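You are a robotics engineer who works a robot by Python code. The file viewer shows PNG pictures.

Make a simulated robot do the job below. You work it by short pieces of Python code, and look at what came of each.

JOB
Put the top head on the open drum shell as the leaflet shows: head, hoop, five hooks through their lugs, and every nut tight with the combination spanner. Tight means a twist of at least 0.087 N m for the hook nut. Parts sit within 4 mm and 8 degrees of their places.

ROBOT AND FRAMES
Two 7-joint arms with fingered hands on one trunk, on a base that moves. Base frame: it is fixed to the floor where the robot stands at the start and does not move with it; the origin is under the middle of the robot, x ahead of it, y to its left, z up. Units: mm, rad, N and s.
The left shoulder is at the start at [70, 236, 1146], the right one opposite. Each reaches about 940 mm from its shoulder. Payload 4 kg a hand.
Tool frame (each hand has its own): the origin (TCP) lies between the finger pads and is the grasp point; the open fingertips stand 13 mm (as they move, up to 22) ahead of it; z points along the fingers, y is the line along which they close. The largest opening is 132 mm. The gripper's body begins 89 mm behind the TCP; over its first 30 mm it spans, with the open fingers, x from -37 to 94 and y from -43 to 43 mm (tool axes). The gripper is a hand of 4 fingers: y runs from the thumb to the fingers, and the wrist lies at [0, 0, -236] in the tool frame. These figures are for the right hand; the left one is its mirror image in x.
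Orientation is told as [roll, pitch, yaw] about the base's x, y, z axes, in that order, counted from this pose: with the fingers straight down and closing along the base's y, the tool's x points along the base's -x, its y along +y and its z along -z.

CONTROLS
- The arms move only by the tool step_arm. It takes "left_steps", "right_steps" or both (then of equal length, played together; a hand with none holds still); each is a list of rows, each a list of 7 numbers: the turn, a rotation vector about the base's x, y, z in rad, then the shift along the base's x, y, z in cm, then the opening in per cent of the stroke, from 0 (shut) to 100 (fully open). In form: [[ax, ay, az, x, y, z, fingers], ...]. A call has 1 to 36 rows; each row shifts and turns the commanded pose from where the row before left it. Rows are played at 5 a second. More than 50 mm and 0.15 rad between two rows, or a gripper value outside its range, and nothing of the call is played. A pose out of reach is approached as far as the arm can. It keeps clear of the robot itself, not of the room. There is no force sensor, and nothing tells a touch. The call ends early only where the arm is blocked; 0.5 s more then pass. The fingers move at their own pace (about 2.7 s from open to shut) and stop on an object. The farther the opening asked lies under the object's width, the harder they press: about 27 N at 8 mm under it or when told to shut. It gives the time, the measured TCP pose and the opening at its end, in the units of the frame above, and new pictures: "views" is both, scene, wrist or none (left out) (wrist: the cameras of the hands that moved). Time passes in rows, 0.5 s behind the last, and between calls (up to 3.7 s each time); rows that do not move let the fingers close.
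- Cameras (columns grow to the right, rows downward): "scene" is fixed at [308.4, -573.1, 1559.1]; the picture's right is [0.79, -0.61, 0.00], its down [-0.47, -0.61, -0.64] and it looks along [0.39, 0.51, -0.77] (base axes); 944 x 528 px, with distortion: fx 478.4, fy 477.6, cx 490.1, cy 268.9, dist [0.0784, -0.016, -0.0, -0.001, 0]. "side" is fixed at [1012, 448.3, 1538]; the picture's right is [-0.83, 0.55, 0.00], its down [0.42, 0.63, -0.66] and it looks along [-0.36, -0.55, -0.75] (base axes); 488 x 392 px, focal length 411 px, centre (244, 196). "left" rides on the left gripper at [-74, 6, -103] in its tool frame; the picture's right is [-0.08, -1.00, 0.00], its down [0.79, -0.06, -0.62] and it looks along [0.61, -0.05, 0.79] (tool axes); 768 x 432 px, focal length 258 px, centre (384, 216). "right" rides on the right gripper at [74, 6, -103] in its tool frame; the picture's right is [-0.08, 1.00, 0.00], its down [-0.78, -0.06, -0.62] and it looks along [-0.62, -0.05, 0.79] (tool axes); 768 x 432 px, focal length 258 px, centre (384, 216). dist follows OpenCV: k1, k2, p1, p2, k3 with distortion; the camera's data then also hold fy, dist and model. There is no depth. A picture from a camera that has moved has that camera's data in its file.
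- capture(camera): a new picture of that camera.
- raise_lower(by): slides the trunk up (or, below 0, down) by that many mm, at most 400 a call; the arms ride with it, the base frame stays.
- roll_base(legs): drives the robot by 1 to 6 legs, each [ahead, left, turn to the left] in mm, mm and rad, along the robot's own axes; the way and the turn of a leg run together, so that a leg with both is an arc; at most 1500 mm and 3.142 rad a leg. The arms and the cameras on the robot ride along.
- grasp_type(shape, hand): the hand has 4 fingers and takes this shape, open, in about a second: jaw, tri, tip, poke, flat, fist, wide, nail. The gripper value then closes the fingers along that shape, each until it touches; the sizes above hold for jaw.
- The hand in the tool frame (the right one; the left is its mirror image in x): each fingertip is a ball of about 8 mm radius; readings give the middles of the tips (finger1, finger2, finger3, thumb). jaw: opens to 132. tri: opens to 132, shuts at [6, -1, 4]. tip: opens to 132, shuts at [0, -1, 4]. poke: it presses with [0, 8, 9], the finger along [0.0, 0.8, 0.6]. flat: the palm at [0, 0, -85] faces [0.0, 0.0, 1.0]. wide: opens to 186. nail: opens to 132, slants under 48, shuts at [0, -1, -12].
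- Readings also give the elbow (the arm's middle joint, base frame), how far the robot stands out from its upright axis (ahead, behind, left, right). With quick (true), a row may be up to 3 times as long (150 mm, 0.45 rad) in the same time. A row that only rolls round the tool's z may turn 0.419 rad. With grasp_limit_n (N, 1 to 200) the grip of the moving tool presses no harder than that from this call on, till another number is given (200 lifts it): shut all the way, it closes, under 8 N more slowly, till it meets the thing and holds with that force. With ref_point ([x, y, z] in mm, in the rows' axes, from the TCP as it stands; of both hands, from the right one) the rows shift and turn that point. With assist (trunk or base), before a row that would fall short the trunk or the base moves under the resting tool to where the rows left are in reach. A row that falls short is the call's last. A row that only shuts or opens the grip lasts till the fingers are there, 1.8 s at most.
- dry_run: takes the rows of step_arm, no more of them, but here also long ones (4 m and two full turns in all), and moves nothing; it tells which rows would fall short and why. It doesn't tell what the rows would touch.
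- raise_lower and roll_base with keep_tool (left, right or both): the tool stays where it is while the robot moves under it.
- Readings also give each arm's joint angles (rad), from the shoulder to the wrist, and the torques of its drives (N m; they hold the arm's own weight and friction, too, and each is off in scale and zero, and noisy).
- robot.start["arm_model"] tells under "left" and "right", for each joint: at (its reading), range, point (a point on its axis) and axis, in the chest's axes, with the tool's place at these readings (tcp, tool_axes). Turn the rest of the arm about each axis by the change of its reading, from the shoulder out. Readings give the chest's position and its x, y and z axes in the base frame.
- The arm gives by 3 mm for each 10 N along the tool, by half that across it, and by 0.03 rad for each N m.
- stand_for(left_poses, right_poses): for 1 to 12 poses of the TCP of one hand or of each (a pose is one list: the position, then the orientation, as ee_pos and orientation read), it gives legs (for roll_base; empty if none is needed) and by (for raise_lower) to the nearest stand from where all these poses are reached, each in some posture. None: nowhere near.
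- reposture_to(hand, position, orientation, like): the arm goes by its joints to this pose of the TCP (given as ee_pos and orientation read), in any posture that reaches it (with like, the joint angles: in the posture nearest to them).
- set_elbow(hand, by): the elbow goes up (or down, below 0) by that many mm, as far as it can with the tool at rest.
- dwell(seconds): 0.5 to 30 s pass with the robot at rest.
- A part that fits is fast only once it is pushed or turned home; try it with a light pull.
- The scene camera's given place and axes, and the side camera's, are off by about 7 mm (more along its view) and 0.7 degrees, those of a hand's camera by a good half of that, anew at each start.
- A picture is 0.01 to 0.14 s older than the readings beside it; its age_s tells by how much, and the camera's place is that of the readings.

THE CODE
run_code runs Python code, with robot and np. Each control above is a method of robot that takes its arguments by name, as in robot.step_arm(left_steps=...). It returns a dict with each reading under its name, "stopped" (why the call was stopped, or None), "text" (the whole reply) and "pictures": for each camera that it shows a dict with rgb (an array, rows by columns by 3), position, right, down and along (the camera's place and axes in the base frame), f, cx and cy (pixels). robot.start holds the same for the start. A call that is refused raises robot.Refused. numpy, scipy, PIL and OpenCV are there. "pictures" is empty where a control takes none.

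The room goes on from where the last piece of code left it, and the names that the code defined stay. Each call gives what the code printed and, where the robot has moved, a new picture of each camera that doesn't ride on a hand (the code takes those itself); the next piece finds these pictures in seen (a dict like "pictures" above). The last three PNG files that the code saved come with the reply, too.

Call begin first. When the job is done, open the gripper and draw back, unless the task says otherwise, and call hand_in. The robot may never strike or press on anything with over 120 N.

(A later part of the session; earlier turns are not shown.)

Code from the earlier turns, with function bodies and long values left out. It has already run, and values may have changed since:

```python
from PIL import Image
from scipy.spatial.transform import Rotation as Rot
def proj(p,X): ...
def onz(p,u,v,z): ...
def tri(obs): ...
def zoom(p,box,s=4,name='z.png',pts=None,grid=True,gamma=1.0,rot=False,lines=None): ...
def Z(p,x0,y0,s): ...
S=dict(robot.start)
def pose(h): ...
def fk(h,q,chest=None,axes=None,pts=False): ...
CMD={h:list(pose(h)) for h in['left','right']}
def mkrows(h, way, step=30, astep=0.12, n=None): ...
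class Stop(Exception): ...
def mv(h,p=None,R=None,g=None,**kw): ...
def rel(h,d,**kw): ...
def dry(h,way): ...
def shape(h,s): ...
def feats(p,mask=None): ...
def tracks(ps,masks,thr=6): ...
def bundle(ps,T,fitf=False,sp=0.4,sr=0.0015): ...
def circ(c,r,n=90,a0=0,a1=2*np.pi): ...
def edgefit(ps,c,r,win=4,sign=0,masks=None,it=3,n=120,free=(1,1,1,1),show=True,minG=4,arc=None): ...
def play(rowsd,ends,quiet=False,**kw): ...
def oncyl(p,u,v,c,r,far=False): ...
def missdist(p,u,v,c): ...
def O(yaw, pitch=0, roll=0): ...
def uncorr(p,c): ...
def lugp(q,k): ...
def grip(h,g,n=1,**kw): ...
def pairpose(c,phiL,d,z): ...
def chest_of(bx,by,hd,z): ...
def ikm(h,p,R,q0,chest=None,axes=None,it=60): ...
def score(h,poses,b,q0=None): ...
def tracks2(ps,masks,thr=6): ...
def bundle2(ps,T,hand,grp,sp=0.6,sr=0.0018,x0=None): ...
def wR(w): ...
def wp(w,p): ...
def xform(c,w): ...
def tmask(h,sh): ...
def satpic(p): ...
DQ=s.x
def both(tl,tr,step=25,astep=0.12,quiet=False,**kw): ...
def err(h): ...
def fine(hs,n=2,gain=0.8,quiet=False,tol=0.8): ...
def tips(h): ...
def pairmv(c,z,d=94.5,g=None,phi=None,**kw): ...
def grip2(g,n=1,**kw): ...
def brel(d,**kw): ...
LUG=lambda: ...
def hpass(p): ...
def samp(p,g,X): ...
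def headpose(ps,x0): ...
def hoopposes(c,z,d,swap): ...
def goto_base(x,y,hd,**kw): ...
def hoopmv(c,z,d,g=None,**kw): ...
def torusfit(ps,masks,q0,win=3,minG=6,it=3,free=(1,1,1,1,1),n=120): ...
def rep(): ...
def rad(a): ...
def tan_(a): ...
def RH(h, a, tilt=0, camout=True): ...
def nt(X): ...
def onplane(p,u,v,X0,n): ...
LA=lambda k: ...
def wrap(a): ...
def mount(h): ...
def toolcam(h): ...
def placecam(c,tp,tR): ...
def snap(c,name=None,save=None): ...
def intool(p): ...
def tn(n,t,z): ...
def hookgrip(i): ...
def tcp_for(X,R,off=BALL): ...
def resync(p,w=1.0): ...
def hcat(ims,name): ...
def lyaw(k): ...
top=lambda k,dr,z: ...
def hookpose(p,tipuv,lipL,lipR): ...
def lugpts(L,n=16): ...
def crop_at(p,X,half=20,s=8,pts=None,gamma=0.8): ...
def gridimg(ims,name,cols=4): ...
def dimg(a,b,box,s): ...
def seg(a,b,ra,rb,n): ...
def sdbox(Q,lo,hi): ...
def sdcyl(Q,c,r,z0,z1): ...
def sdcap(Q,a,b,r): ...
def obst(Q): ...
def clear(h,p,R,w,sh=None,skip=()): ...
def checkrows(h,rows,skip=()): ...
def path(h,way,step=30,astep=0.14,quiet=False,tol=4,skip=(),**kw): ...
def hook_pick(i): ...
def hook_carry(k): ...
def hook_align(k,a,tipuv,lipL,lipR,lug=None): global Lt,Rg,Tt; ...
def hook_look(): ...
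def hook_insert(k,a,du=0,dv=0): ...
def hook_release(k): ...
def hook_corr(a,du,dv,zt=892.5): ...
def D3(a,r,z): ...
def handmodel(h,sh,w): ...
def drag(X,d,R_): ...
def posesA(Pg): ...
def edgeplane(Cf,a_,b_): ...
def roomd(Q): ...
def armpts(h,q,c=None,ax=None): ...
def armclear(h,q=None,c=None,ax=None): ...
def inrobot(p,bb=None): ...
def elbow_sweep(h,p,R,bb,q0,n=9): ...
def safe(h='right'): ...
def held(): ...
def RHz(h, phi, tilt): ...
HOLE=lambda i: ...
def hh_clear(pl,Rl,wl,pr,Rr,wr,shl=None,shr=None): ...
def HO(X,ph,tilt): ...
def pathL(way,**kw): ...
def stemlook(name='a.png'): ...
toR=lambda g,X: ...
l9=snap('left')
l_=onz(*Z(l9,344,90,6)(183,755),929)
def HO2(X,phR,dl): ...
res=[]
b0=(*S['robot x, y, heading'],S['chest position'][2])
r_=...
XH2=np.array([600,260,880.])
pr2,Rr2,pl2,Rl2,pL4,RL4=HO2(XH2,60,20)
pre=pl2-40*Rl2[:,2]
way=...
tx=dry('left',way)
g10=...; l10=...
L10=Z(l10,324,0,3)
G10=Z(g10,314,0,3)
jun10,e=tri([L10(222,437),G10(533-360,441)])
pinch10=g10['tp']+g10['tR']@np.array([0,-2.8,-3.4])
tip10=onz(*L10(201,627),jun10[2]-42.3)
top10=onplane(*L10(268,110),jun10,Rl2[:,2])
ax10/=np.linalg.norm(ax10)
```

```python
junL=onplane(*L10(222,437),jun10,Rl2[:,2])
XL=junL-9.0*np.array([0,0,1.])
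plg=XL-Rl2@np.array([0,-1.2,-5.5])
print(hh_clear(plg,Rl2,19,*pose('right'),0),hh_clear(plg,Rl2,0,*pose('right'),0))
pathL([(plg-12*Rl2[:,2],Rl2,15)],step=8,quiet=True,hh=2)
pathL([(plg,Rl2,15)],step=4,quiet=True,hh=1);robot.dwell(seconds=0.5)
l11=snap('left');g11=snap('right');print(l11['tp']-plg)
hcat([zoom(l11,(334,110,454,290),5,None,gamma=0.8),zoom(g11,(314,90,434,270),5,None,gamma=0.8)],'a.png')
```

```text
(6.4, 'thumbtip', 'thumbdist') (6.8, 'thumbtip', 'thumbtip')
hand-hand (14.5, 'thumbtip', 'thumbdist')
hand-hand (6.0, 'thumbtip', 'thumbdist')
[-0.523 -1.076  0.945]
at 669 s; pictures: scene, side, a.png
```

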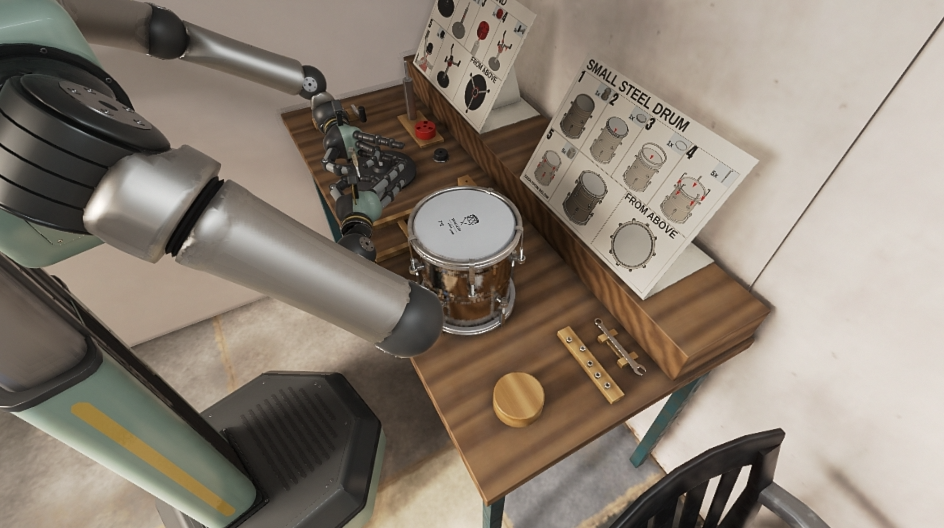

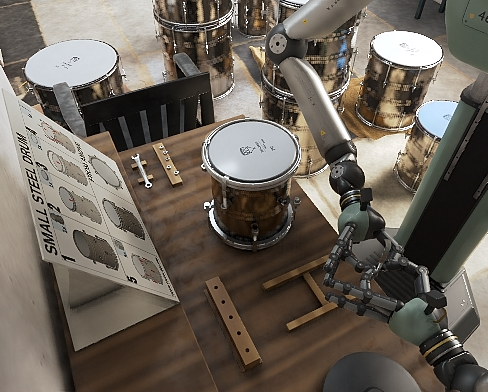

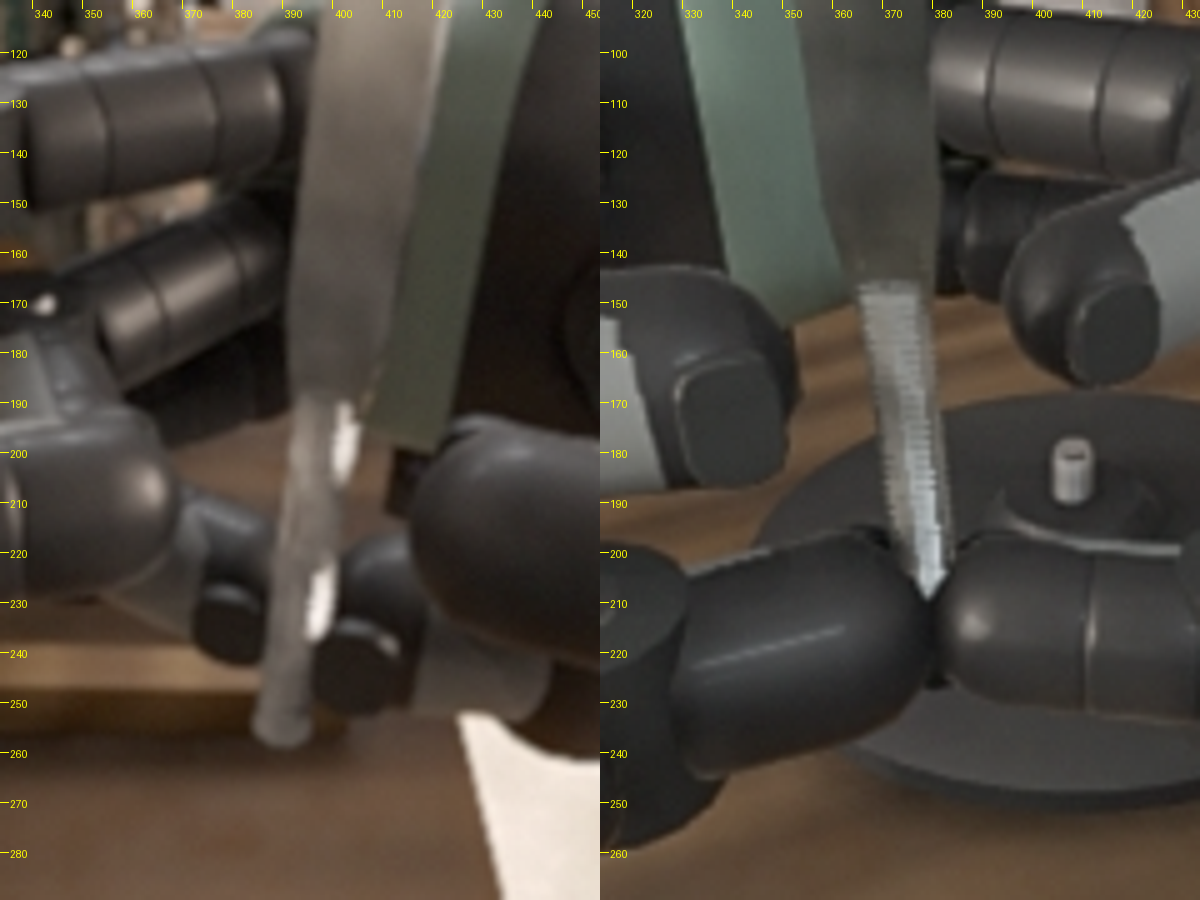

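```python
def relfix(gp,lp,obs,iters=3):
    # shift camera gp so that known points project on observed pixels
    q=dict(gp);q['position']=gp['position'].copy()
    from scipy.optimize import least_squares
    def f(d):
        q['position']=gp['position']+d
        return np.r_[np.concatenate([proj(q,X)[0]-uv for X,uv in obs]),d*0.5]
    s=least_squares(f,np.zeros(3));f(s.x);print('shift',s.x,s.fun[:-3]);return q
TL=l11['tp']+l11['tips']@l11['tR'].T
print(proj(g11,TL[[1,3]]))
g11c=relfix(g11,l11,[(TL[1],np.array([411.5,150.5])),(TL[3],np.array([332.5,164.5]))])
L11=Z(l11,334,110,5)
for gg in(g11,g11c):
    j,e=tri([L11(330,400),Z(gg,314,90,5)(890-600,284)]);print(toR(l11,j),e)
print('ref: right cage junction at z=-2.5..-4.6; left tips',l11['tips'][[1,3]])
```

```text
[[414.856 151.634]
 [328.642 167.972]]
shift [-2.384 -4.584  1.422] [ 1.862 -0.658 -1.725  0.844]
[-8.119 -2.108 -6.786] [array([0.3, 0.1]), array([ 0.4, -0.1])]
[-7.667 -2.337 -6.134] [array([0.7, 0.2]), array([ 0.7, -0.2])]
ref: right cage junction at z=-2.5..-4.6; left tips [[  0.3  18.8 -10.5]
 [ -0.4 -20.6 -11.8]]
at 669 s; pictures: none, as the robot has not moved
```

```python
rel('left',-1.7*Rl2[:,2],quiet=True);l12=snap('left')
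grip('left',0,5,grasp_limit_n=5);print(S['left_fingertips'],S['right_fingertips'])
l13=snap('left');g13=snap('right')
hcat([zoom(l13,(334,110,454,290),5,None,gamma=0.8),zoom(g13,(314,90,434,270),5,None,gamma=0.8)],'a.png')
```

```text
[[-22.6, 87.2, -0.1], [0.1, 5.9, -11.0], [23.2, 92.3, -2.8], [-0.4, -10.6, -12.2]] [[22.9, 91.2, -3.5], [0.1, 5.0, -10.0], [-23.4, 85.4, -0.4], [0.6, -11.9, -11.6]]
at 671 s; pictures: scene, side, a.png
```

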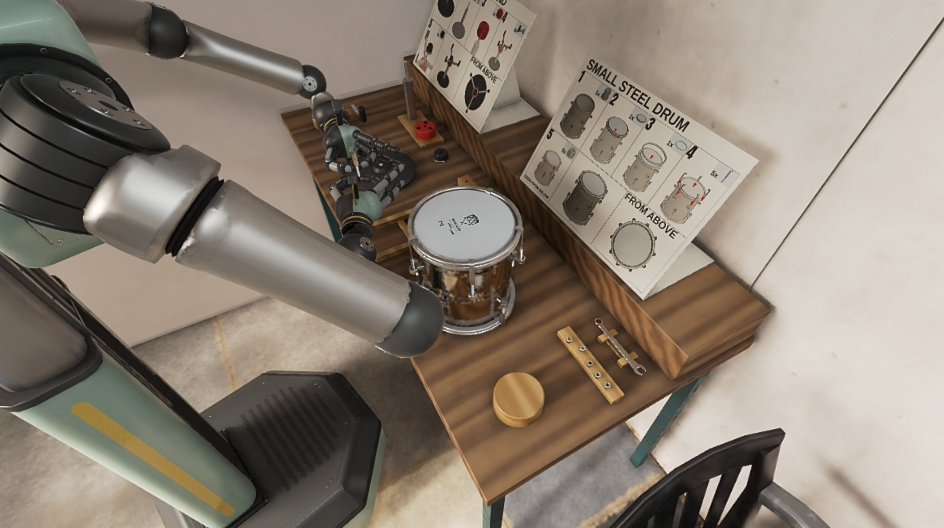

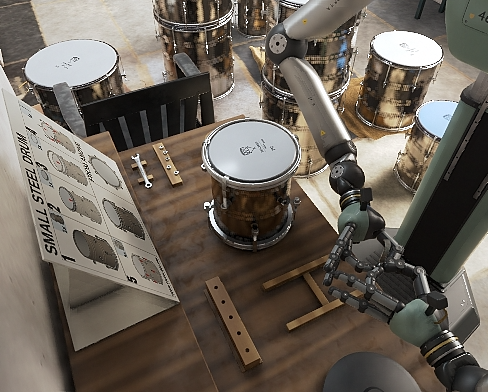

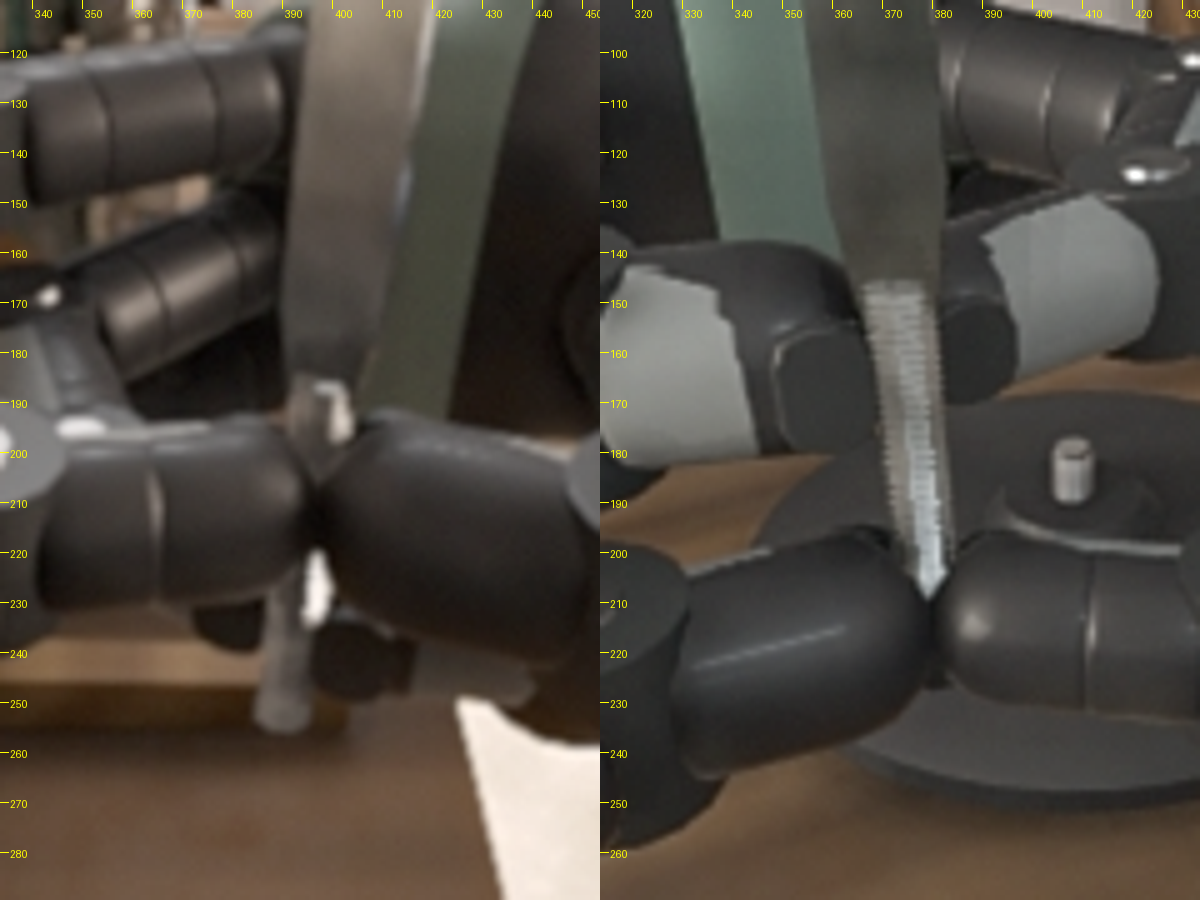

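```python
j,e=tri([Z(l13,334,110,5)(325,380),Z(g13,314,90,5)(895-600,283)]);jl=toR(l13,j);print(jl,e)
if jl[2]<-2.5:
    grip('right',15,4)
    l14=snap('left');g14=snap('right');print(S['left_fingertips'])
    hcat([zoom(l14,(334,0,454,290),3,None,gamma=0.8),zoom(g14,(314,0,434,290),3,None,gamma=0.8)],'a.png')
```

```text
[-8.735 -1.829 -4.589] [array([0.6, 0.2]), array([ 0.7, -0.2])]
[[-23.0, 89.0, -1.8], [0.1, 3.9, -11.2], [23.2, 92.3, -2.8], [0.6, -10.3, -13.3]]
at 673 s; pictures: scene, side, a.png
```

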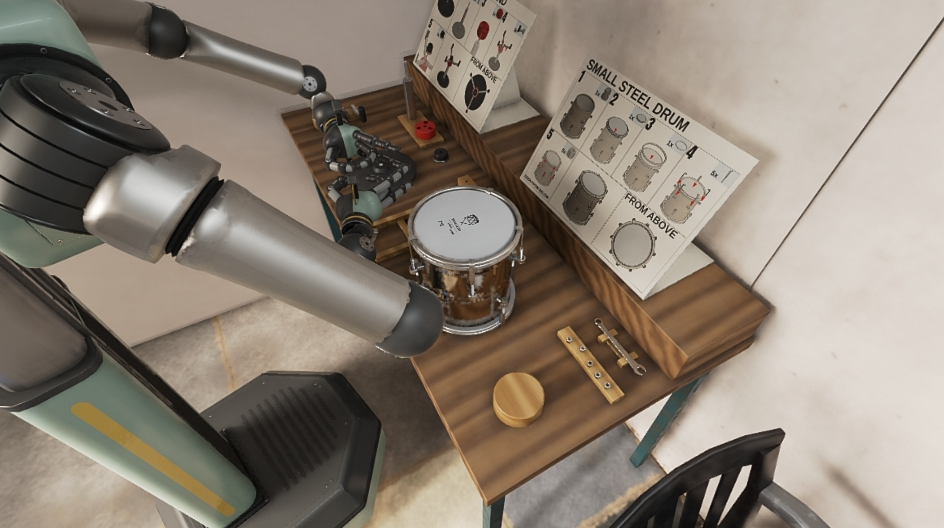

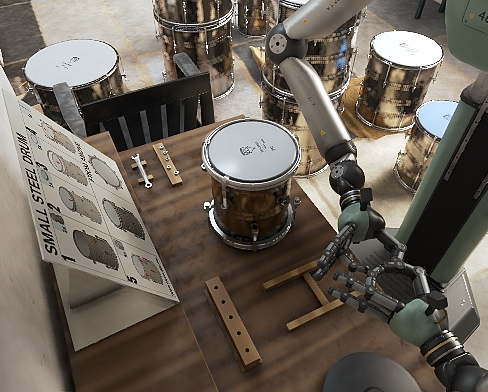

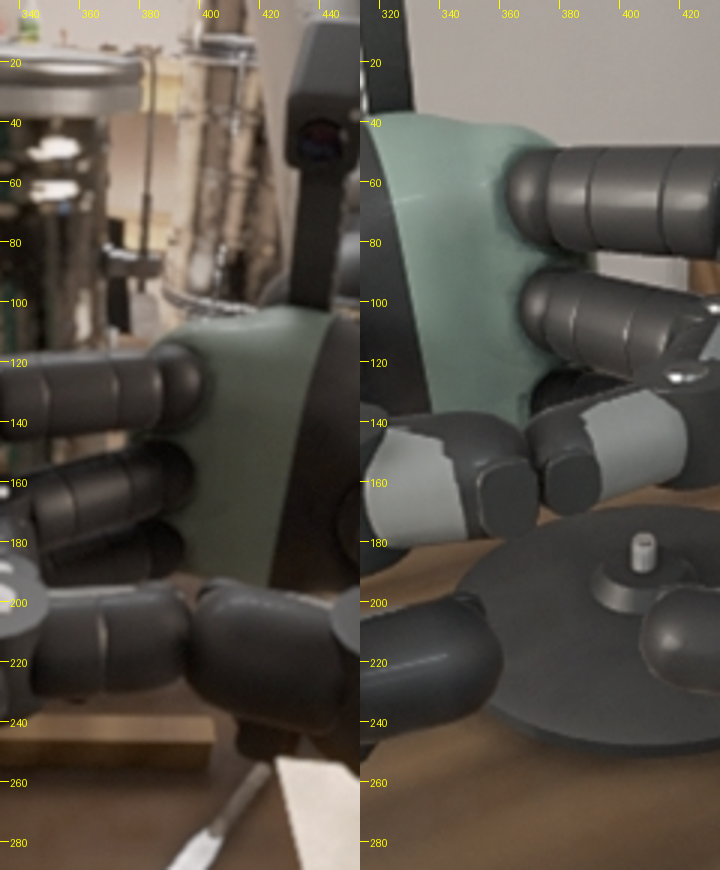

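```python
Image.fromarray(l14['rgb']).save('c.png')
rel('left',-50*Rl2[:,2]+[0,0,20],quiet=True,g=15)
rel('right',-50*Rr2[:,2]+[0,0,10],quiet=True)
l15=snap('left');g15=snap('right')
Image.fromarray(l15['rgb']).save('a.png');Image.fromarray(g15['rgb']).save('b.png')
```

```text
at 675 s; pictures: scene, side, c.png, a.png, b.png
```

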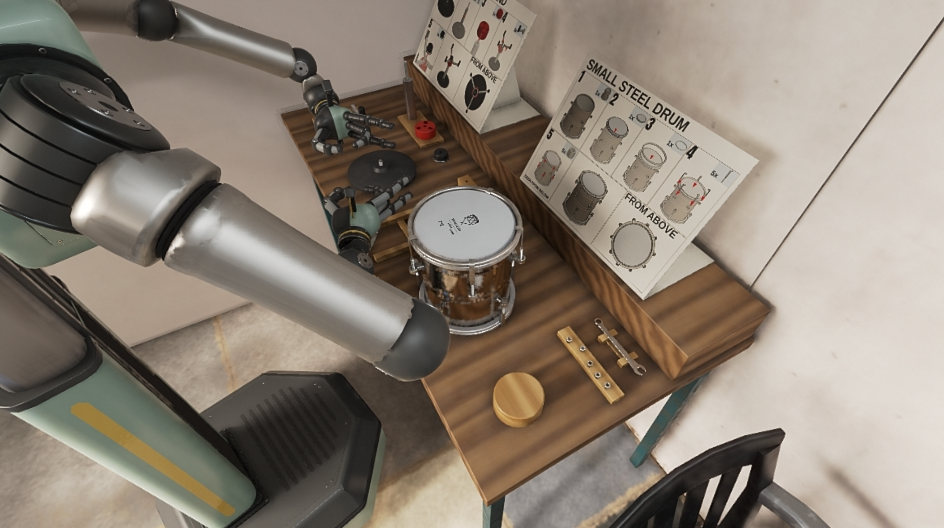

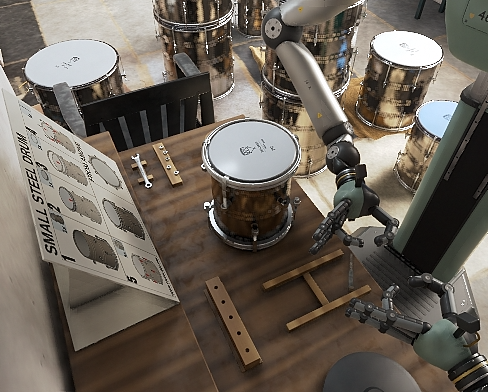

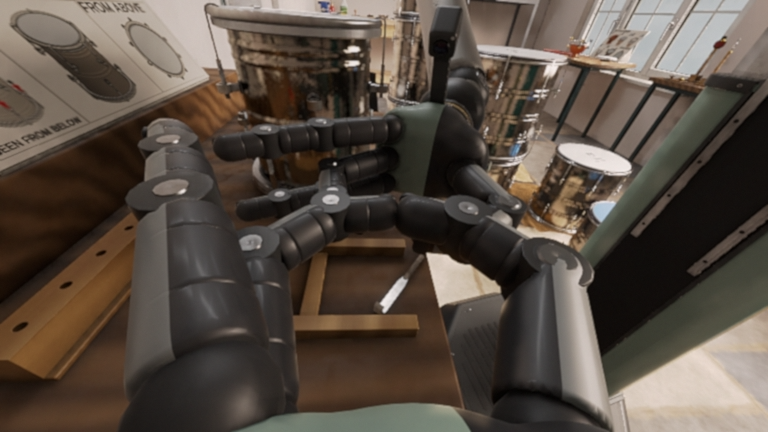

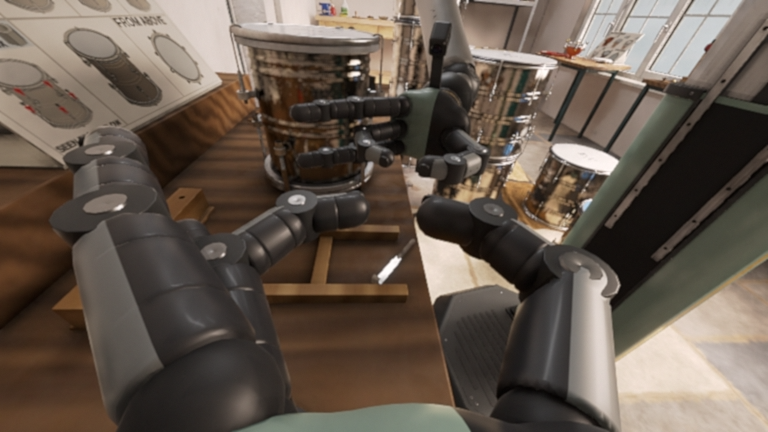

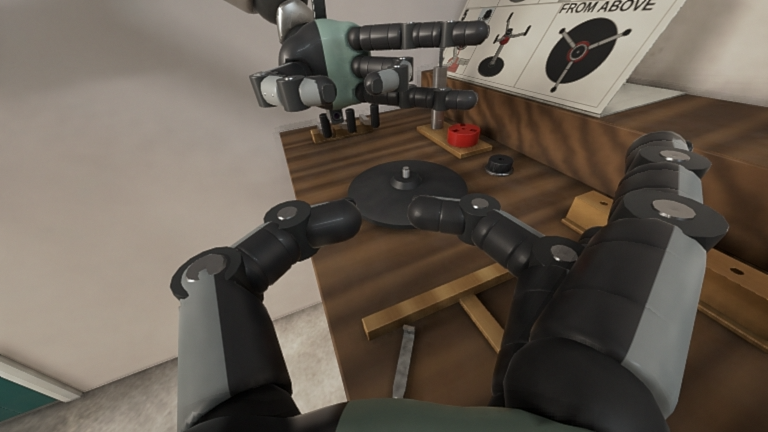

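```python
tipT=onz(l15,413,240,743.2);clT=onz(l15,378,281,744);print(tipT,clT,nt(tipT),nt(clT),np.linalg.norm(tipT-clT))
azT=np.arctan2(*(clT-tipT)[[1,0]]);print(np.degrees(azT))
def pathR(way,**kw):
    rows,e=mkrows('right',way,kw.get('step',30),kw.get('astep',0.14));p,R=CMD['right'];p=p.copy();best=(1e9,)
    for r_ in rows:
        p=p+np.array(r_[3:6])*10;R=Rot.from_rotvec(r_[:3]).as_matrix()@R;best=min(best,hh_clear(*pose('left'),S['left_grip_width'],p,R,r_[6]*1.32))
    print('hand-hand',best)
    if best[0]<kw.pop('hh',10):raise Stop()
    return path('right',way,**kw)
way=[(np.array([565,190,950.]),RHz('right',np.radians(55),1.3),15),(np.array([560,140,1030.]),RHz('right',np.radians(75),0.75),15),(np.array([560,60,1060.]),RHz('right',np.radians(115),0.3),100),(np.array([560,-80,1070.]),O(0.47),100)]
tx=dry('right',way);print(tx[:100])
if tx.startswith('every'):pathR(way,step=30)
XT=(tipT+clT)/2
way=[(np.array([600,340,930.]),RHz('left',np.radians(250),1.0),15),(np.array([580,280,900.]),RHz('left',np.radians(215),0.4),15),(np.array([565,230,860.]),O(2.6),15),(np.r_[XT[:2],810],O(azT),13)]
tx=dry('left',way);print(tx[:100])
if tx.startswith('every'):
    pathL(way,step=30);robot.dwell(seconds=0.5)
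    m1=snap('left');resync(m1);zoom(m1,(324,20,464,240),4,'a.png',gamma=0.8,pts=[tipT,clT]);Image.fromarray(m1['rgb']).save('b.png')
```

```text
[527.999 158.64  743.2  ] [588.18  222.347 744.   ] [500.696 230.766 743.2  ] [551.398 302.248 744.   ] 87.64119659050371
46.63022201157499
right hand would fall short: row 2, 3 (row 2: joint 7 at its end (1 is at the shoulder); short by 26
every row is in reach
left fingertips at the last pose, as now bent (base frame): [[500.0, 277.0, 82
hand-hand (-21.6, 'sparedist', 'body')
Traceback (most recent call last):
  File "code162", line 17, in <module>
    pathL(way,step=30);robot.dwell(seconds=0.5)
    ~~~~~^^^^^^^^^^^^^
  File "code143", line 6, in pathL
    if best[0]<kw.pop('hh',10):raise Stop()
                               ^^^^^^^^^^^^
Stop
at 675 s; pictures: scene, side
```

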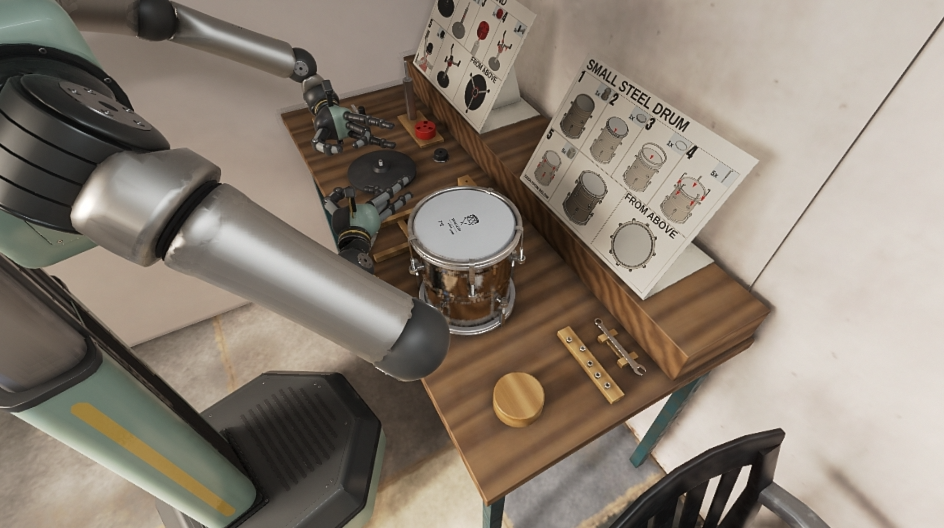

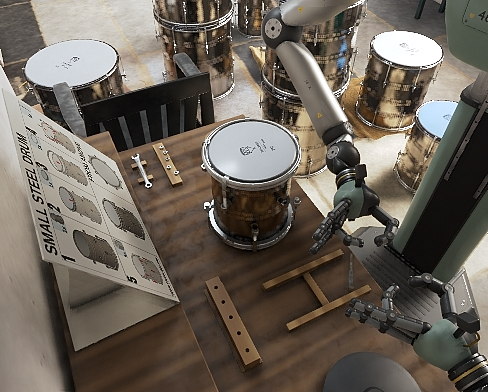

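```python
way=[(np.array([540,180,980.]),RHz('right',np.radians(62),1.5),15),(np.array([510,150,1050.]),RHz('right',np.radians(90),1.2),15),(np.array([520,60,1070.]),RHz('right',np.radians(130),0.6),100),(np.array([560,-80,1070.]),O(0.47),100)]
tx=dry('right',way);print(tx[:200])
if not tx.startswith('every'):raise Stop()
pathR(way,step=30)
way=[(np.array([600,340,930.]),RHz('left',np.radians(250),1.0),15),(np.array([580,280,900.]),RHz('left',np.radians(215),0.4),15),(np.array([565,230,860.]),O(2.6),15),(np.r_[XT[:2],810],O(azT),13)]
tx=dry('left',way);print(tx[:100])
if tx.startswith('every'):
    pathL(way,step=30);robot.dwell(seconds=0.5)
    m1=snap('left');resync(m1);zoom(m1,(324,20,464,240),4,'a.png',gamma=0.8,pts=[tipT,clT]);Image.fromarray(m1['rgb']).save('b.png')
```

```text
every row is in reach
right fingertips at the last pose, as now bent (base frame): [[493.0, 0.0, 1083.0], [551.0, -64.0, 1082.0], [534.0, 21.0, 1083.0], [569.0, -98.0, 1084.0]]
hand-hand (103.2, 'thumbtip', 'thumbtip')
right p=[ 558.8  -78.2 1071. ] o=[0.    0.    0.473] w=132.0 err=[-1.2  1.8  1. ] aerr=[0.    0.    0.003] q=[ 2.41  0.96 -2.2   2.35 -1.32  0.38  0.92]
every row is in reach
left fingertips at the last pose, as now bent (base frame): [[500.0, 277.0, 82
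hand-hand (111.5, 'wrist', 'sparetip')
left p=[556.8 188.6 809.5] o=[0.005 0.004 0.815] w=17.1 err=[-1.3 -1.9 -0.5] aerr=[0.001 0.006 0.001] q=[ 1.65  0.05 -2.2   1.77 -0.94 -0.04 -0.75]
at 689 s; pictures: scene, side, a.png, b.png
```

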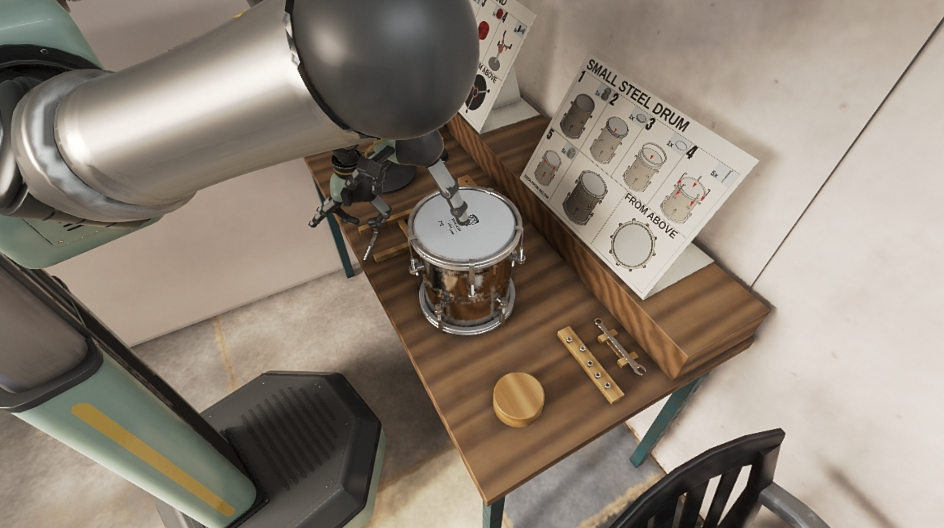

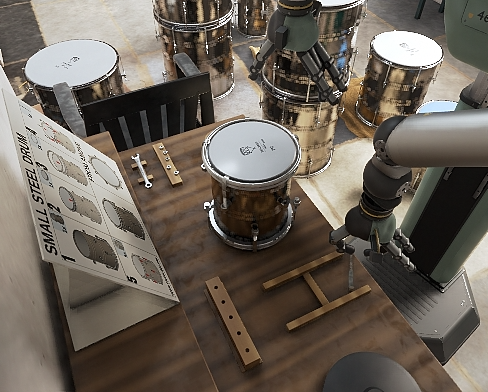

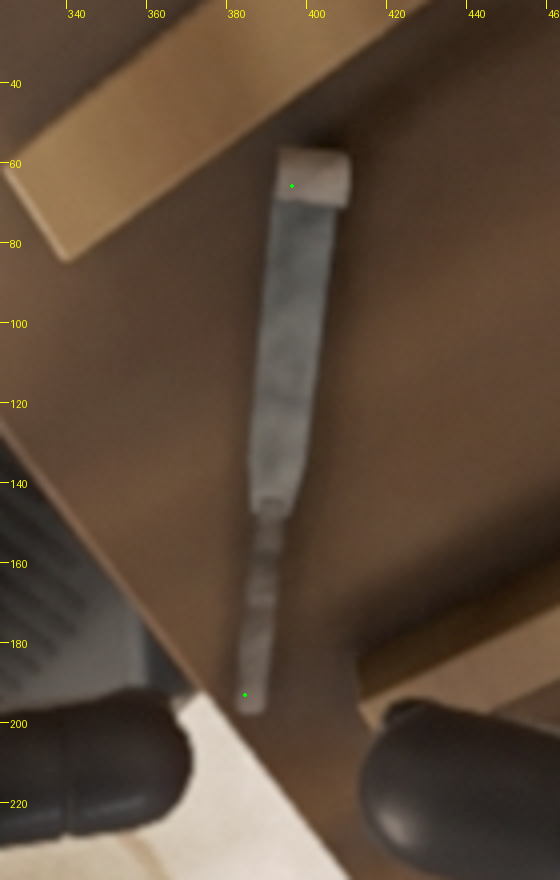

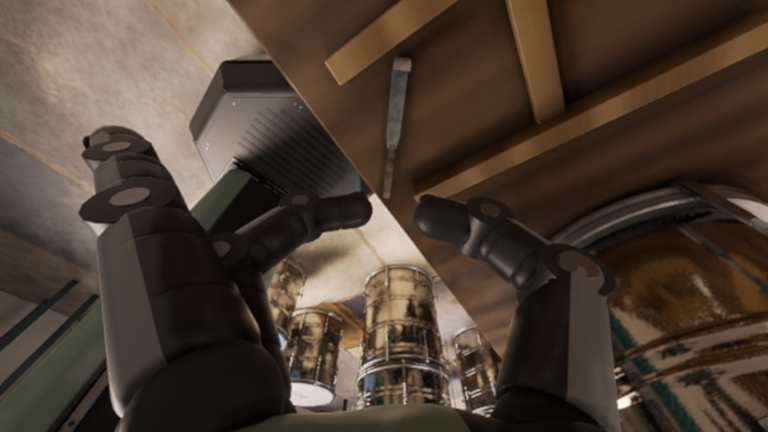

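```python
M1=Z(m1,324,20,4)
tipT=onz(*M1(250,708),743.2);junT=onz(*M1(272,505),744);topT=onz(*M1(315,150),747)
print(nt(tipT),nt(junT),nt(topT),np.linalg.norm(tipT-topT));azT=np.arctan2(*(topT-tipT)[[1,0]]);print(np.degrees(azT))
print('near bar inner top',nt(onz(m1,413.5,195,758)),nt(onz(m1,768,21,758)),'foot',nt(onz(m1,413,184,740.2)),nt(onz(m1,540,122,740.2)))
print('far bar inner top',nt(onz(m1,338.5,84.5,758)),nt(onz(m1,456,0,758)))
print('edge',nt(onz(m1,374,192,738.3)))
c=intool(m1)
for nm,uv,hw,px in[('thDIP',(486,208),10,22),('thPIP',(572,266),12,40),('fDIP',(300,200),8,19),('fPIP',(227,248),9,22)]:
    X=onplane(c,*uv,np.array([-hw,0,0.]),np.array([1.,0,0]));d=(X-c['position'])@c['along'];print(nm,X,'r',px*d/258)
print(m1['tips'])
```

```text
[500.002 227.635 743.2  ] [525.044 262.314 744.   ] [556.387 304.884 747.   ] 95.71314238561648
45.852363565400836
near bar inner top [522.724 227.283 758.   ] [712.732 229.298 758.   ] foot [522.962 225.129 740.2  ] [616.65  224.487 740.2  ]
far bar inner top [520.641 313.008 758.   ] [588.357 313.371 758.   ]
edge [492.276 233.481 738.3  ]
thDIP [-10.    -35.845 -19.493] r 8.7754686611492
thPIP [-12.    -52.13  -50.111] r 12.165164200279037
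fDIP [ -8.     38.003 -18.6  ] r 7.463204748589668
fPIP [ -9.     52.691 -46.796] r 6.646062177361956
[[-22.6 101.6 -11.4]
 [  0.2  16.7 -10.7]
 [ 22.8 103.6 -12.5]
 [  0.4 -19.1 -13.2]]
at 689 s; pictures: none, as the robot has not moved
```

```python
uT=rad(azT);PT=tipT+37.5*uT
RT=O(azT+np.radians(4))@Rot.from_euler('x',3,degrees=True).as_matrix()
T0=np.r_[PT[:2],0]+1.8*np.r_[RT[:2,1],0]
skh=[('','hrest'),('tip','table'),('dist','table')]
mv('left',T0+[0,0,765],RT,g=10,step=12,quiet=True,skip=skh);grip('left',10,2)
m2=snap('left');resync(m2,0.7);ims=[zoom(m2,(344,130,524,270),3,None,gamma=0.6,pts=[PT,tipT])]
def fz(h):
    # vertical force estimate from joint torques (needs a baseline)
    t,Rt,P,AX=fk(h,S[h+'_joint angles'],None,None,True);return np.cross(AX,(t-P)/1000),np.array(S[h+'_joint torques'])
def force(h,base):
    J,tq=fz(h);return np.round(-np.linalg.lstsq(J[:6],(tq-base)[:6],rcond=None)[0],1)
base=None
for z in(752,746,743,741,739.5,738,736.8):
    mv('left',T0+[0,0,z],RT,step=4,quiet=True,skip=skh);m3=snap('left')
    if base is None:base=fz('left')[1]
    F=force('left',base);print(z,np.round(m3['tp']-T0,1),F)
    if z in(746,741,738,736.8):ims.append(zoom(m3,(344,130,524,270),3,None,gamma=0.6,pts=[PT,tipT]))
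    if F[2]>3:ims.append(zoom(m3,(344,130,524,270),3,None,gamma=0.6,pts=[PT,tipT]));break
gridimg(ims[-4:],'a.png',2)
```

```text
752 [ -0.2  -0.  752.2] [-0. -0. -0.]
746 [  0.2  -1.1 745.8] [-0.   0.4  1.1]
743 [  0.2  -0.1 742.5] [ 0.   0.5 -0.4]
741 [ -0.5  -0.4 740.6] [ 0.9 -0.4 -0.9]
739.5 [ -0.1  -0.2 738.1] [ 0.3 -0.7 -0.6]
738 [ -1.   -0.1 738.7] [-0.3  0.8  1.3]
736.8 [ -0.8   0.2 736.5] [-0.1  0.5  2.6]
at 696 s; pictures: scene, side, a.png
```

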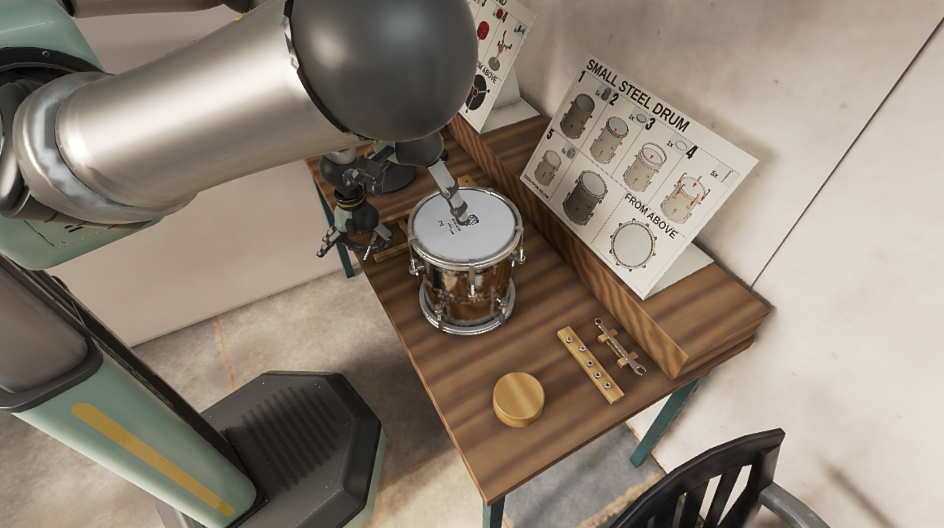

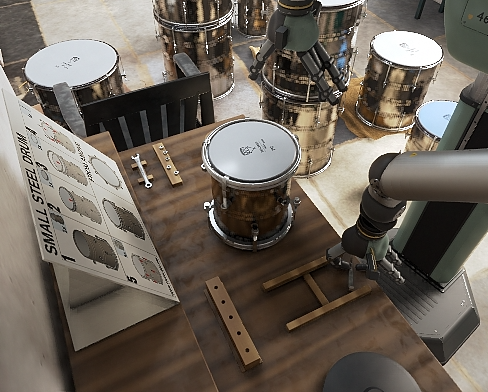

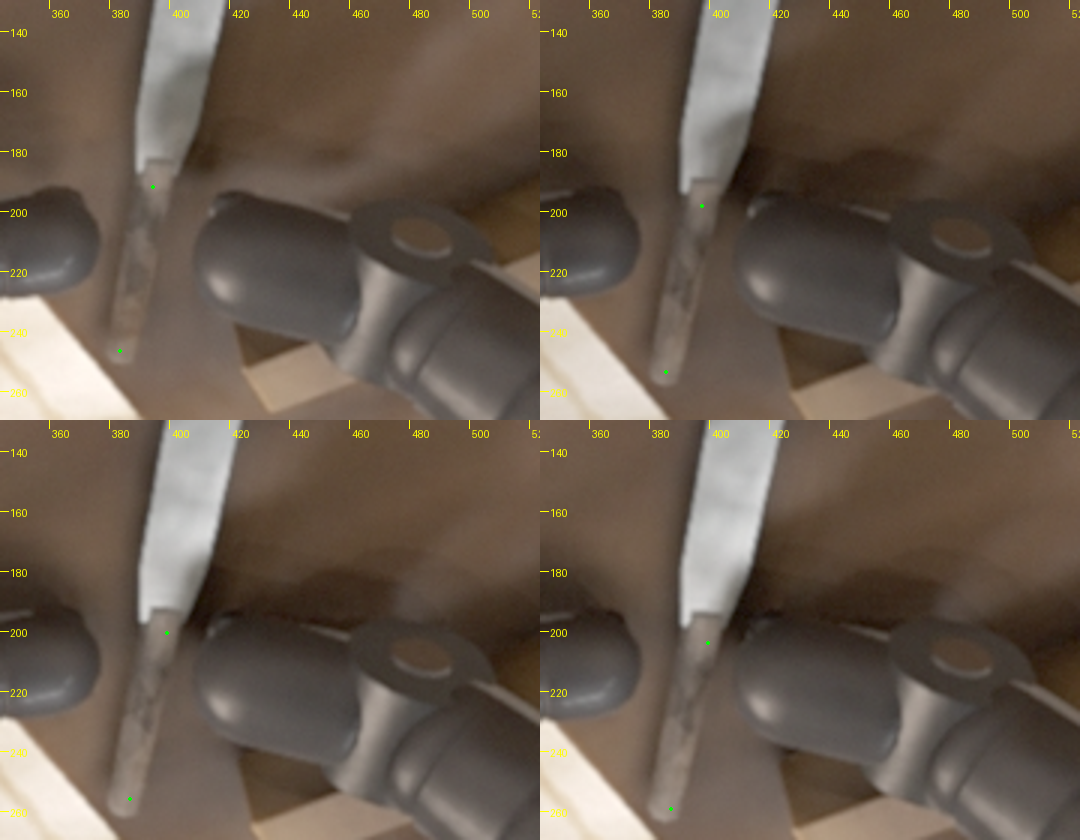

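```python
T0=T0-2*uT
path('left',[(T0+[0,0,739],RT),(T0+[0,0,735.8],RT)],step=3,quiet=True,skip=skh);m3=snap('left');print(m3['tp']-T0,force('left',base))
ims=[zoom(m3,(344,40,464,280),3,None,gamma=0.6)]
grip('left',0,5,grasp_limit_n=5);m4=snap('left');print(S['left_fingertips'],force('left',base));ims.append(zoom(m4,(344,40,464,280),3,None,gamma=0.6))
rel('left',[0,0,8],step=8,quiet=True,skip=skh);m5=snap('left');print(S['left_fingertips']);ims.append(zoom(m5,(344,40,464,280),3,None,gamma=0.6))
hcat(ims,'a.png')
```

```text
[ -0.278   0.504 736.604] [0.  0.5 3.3]
[[-23.0, 90.2, -2.8], [-0.2, 6.8, -12.4], [22.6, 89.1, -2.8], [0.0, -9.7, -12.4]] [-0.5 -0.4  1.2]
[[-22.1, 86.7, -0.6], [-0.2, 6.8, -12.4], [23.2, 86.6, -0.1], [0.0, -9.7, -12.4]]
at 699 s; pictures: scene, side, a.png
```

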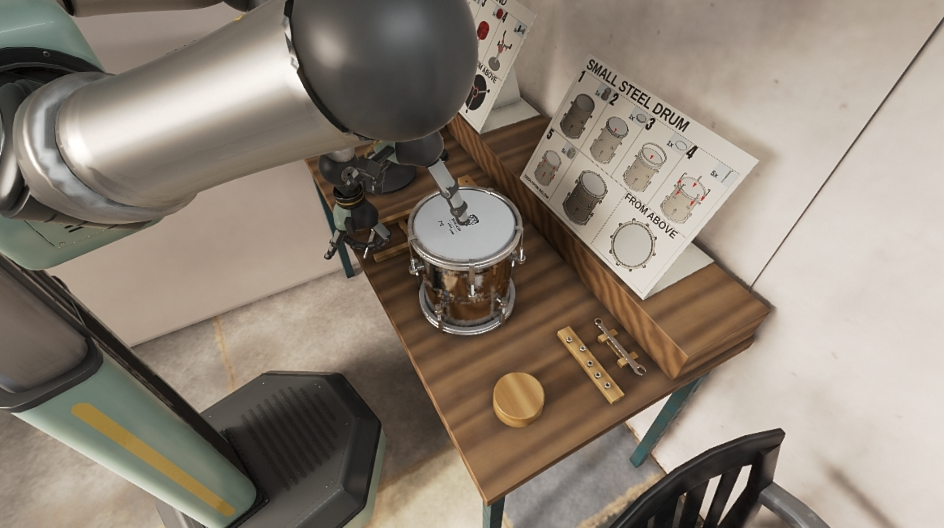

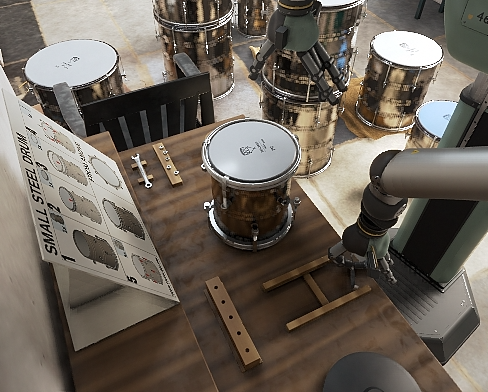

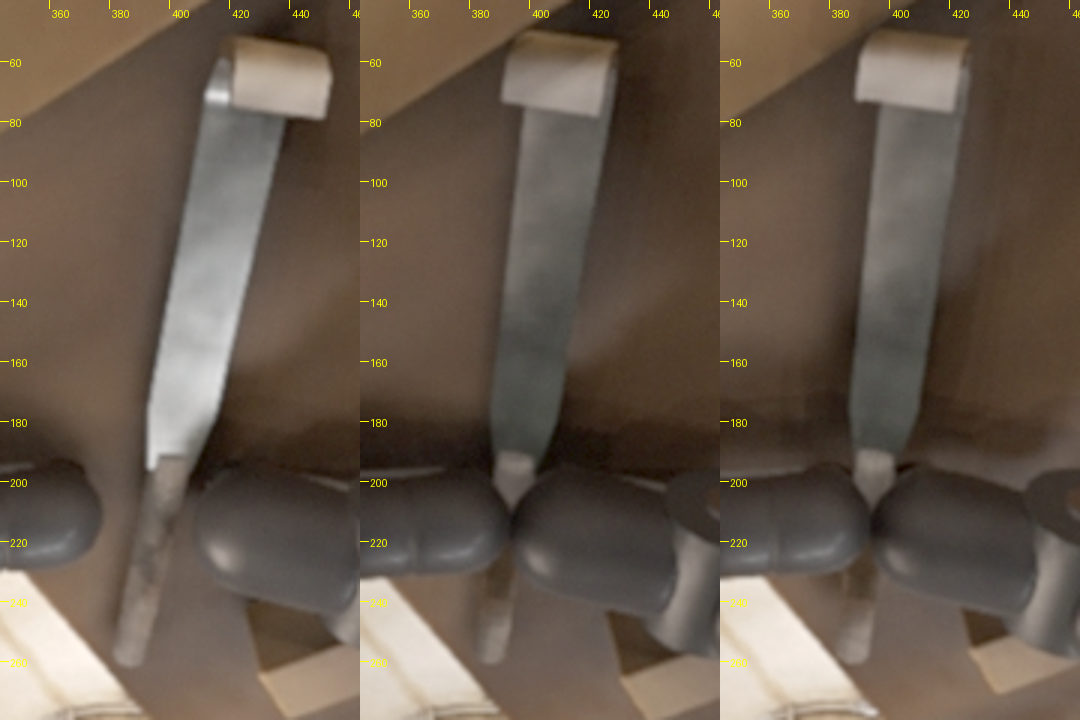

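```python
rel('left',[0,0,32],step=8,quiet=True,skip=skh)
X3=np.array([680,225,885.]);PHI=np.radians(-63)
Rl3=RHz('left',PHI,1.57);pl3=X3-Rl3@np.array([0,-2,-3.5])
way=[(np.array([620,215,815.]),O(azT)),(np.array([670,225,830.]),O(2.0)),(np.array([680,225,850.]),O(3.3)),(np.array([680,225,865.]),RHz('left',np.radians(240),0.45)),(np.array([680,225,880.]),RHz('left',np.radians(280),1.05)),(pl3,Rl3)]
rows,e=mkrows('left',way,20,0.1);print(checkrows('left',rows))
tx=dry('left',way);print(tx[:300])
b0=(*S['robot x, y, heading'],S['chest position'][2])
for yaw in(27,107,187):
    R=O(np.radians(yaw));p=X3+[0,0,36]
    print(yaw,score('right',[(p,R)],b0,np.array(S['right_joint angles'])),[hh_clear(pl3,Rl3,0,p,R,w,'nail',sh) for sh in('tip','jaw') for w in(0,26)],clear('right',p,R,10))
```

```text
(25.6, 'box', 'other', 55)
every row is in reach
left fingertips at the last pose, as now bent (base frame): [[761.0, 261.0, 908.0], [684.0, 236.0, 885.0], [761.0, 262.0, 862.0], [668.0, 230.0, 885.0]]
27 [(np.float64(0.38), 2)] [(-4.7, 'cam', 'sparedist'), (-4.7, 'cam', 'sparedist'), (13.8, 'thumbdist', 'fintip'), (12.2, 'thumbdist', 'fintip')] (127.1, 'sparetip', 'other')
107 [(np.float64(0.38), 2)] [(15.3, 'thumbtip', 'fintip'), (14.9, 'thumbdist', 'fintip'), (15.3, 'thumbtip', 'fintip'), (14.1, 'thumbdist', 'fintip')] (108.3, 'cam', 'hoop')
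187 [(np.float64(0.38), 2)] [(14.5, 'thumbtip', 'thumbtip'), (16.0, 'findist', 'thumbtip'), (14.5, 'thumbtip', 'thumbtip'), (16.0, 'findist', 'thumbtip')] (76.0, 'sparetip', 'flange')
at 700 s; pictures: scene, side
```

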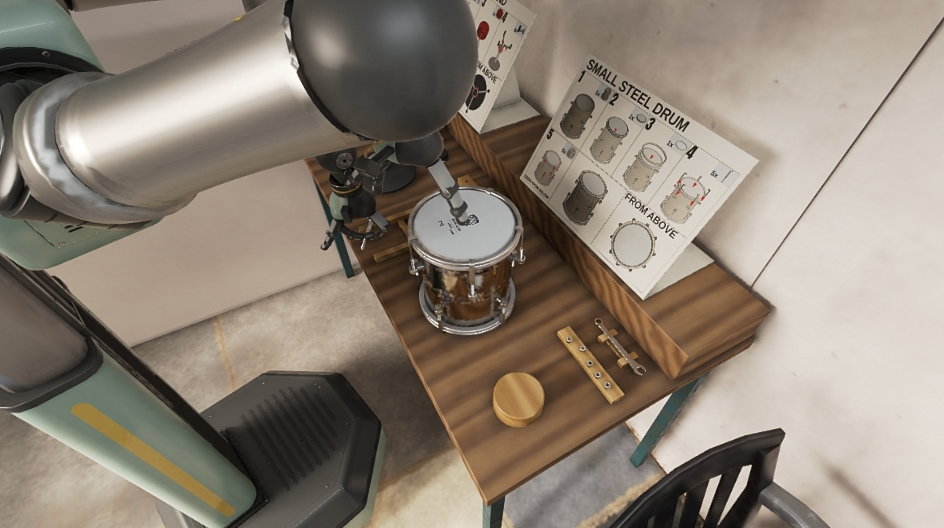

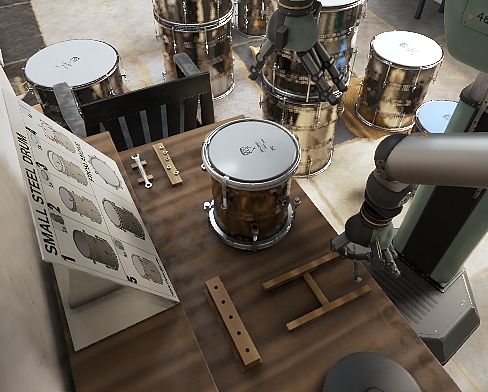

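```python
pathL(way,step=20,astep=0.1)
n1=snap('left');im1=zoom(n1,(344,40,464,280),3,None,gamma=0.7)
shape('right','jaw')
RR=O(np.radians(27))
pathR([(np.array([640,120,1060.]),RR,30),(X3+[0,0,105],RR,30)],step=30);robot.dwell(seconds=0.5)
n2=snap('left');r2_=snap('right');resync(r2_);print(S['right_fingertips'],S['right_elbow'],S['left_elbow'])
hcat([im1,zoom(n2,(344,40,464,280),3,None,gamma=0.7),zoom(r2_,(324,80,444,200),6,None,gamma=0.7)],'a.png')
```

```text
hand-hand (120.4, 'wrist', 'sparetip')
left p=[684.2 220.9 882.7] o=[-1.495 -1.568  0.388] w=0.5 err=[ 0.8 -1.9 -2.3] aerr=[-0.002  0.002 -0.007] q=[ 0.42  0.69 -1.    1.49 -0.19  0.58  2.19]
hand-hand (43.4, 'cam', 'findist')
right p=[678.8 225.  989.2] o=[-0.001  0.003  0.471] w=39.8 err=[-1.2  0.  -0.8] aerr=[-0.002  0.002 -0.   ] q=[ 1.95  0.02 -2.08  1.48 -1.1   0.42  1.09]
[[22.0, 28.4, 5.4], [-0.3, 27.4, 4.8], [-22.8, 28.4, 5.0], [0.3, -29.7, 4.3]] [562.6, -23.8, 1401.1] [296.4, 600.5, 1036.8]
at 718 s; pictures: scene, side, a.png
```

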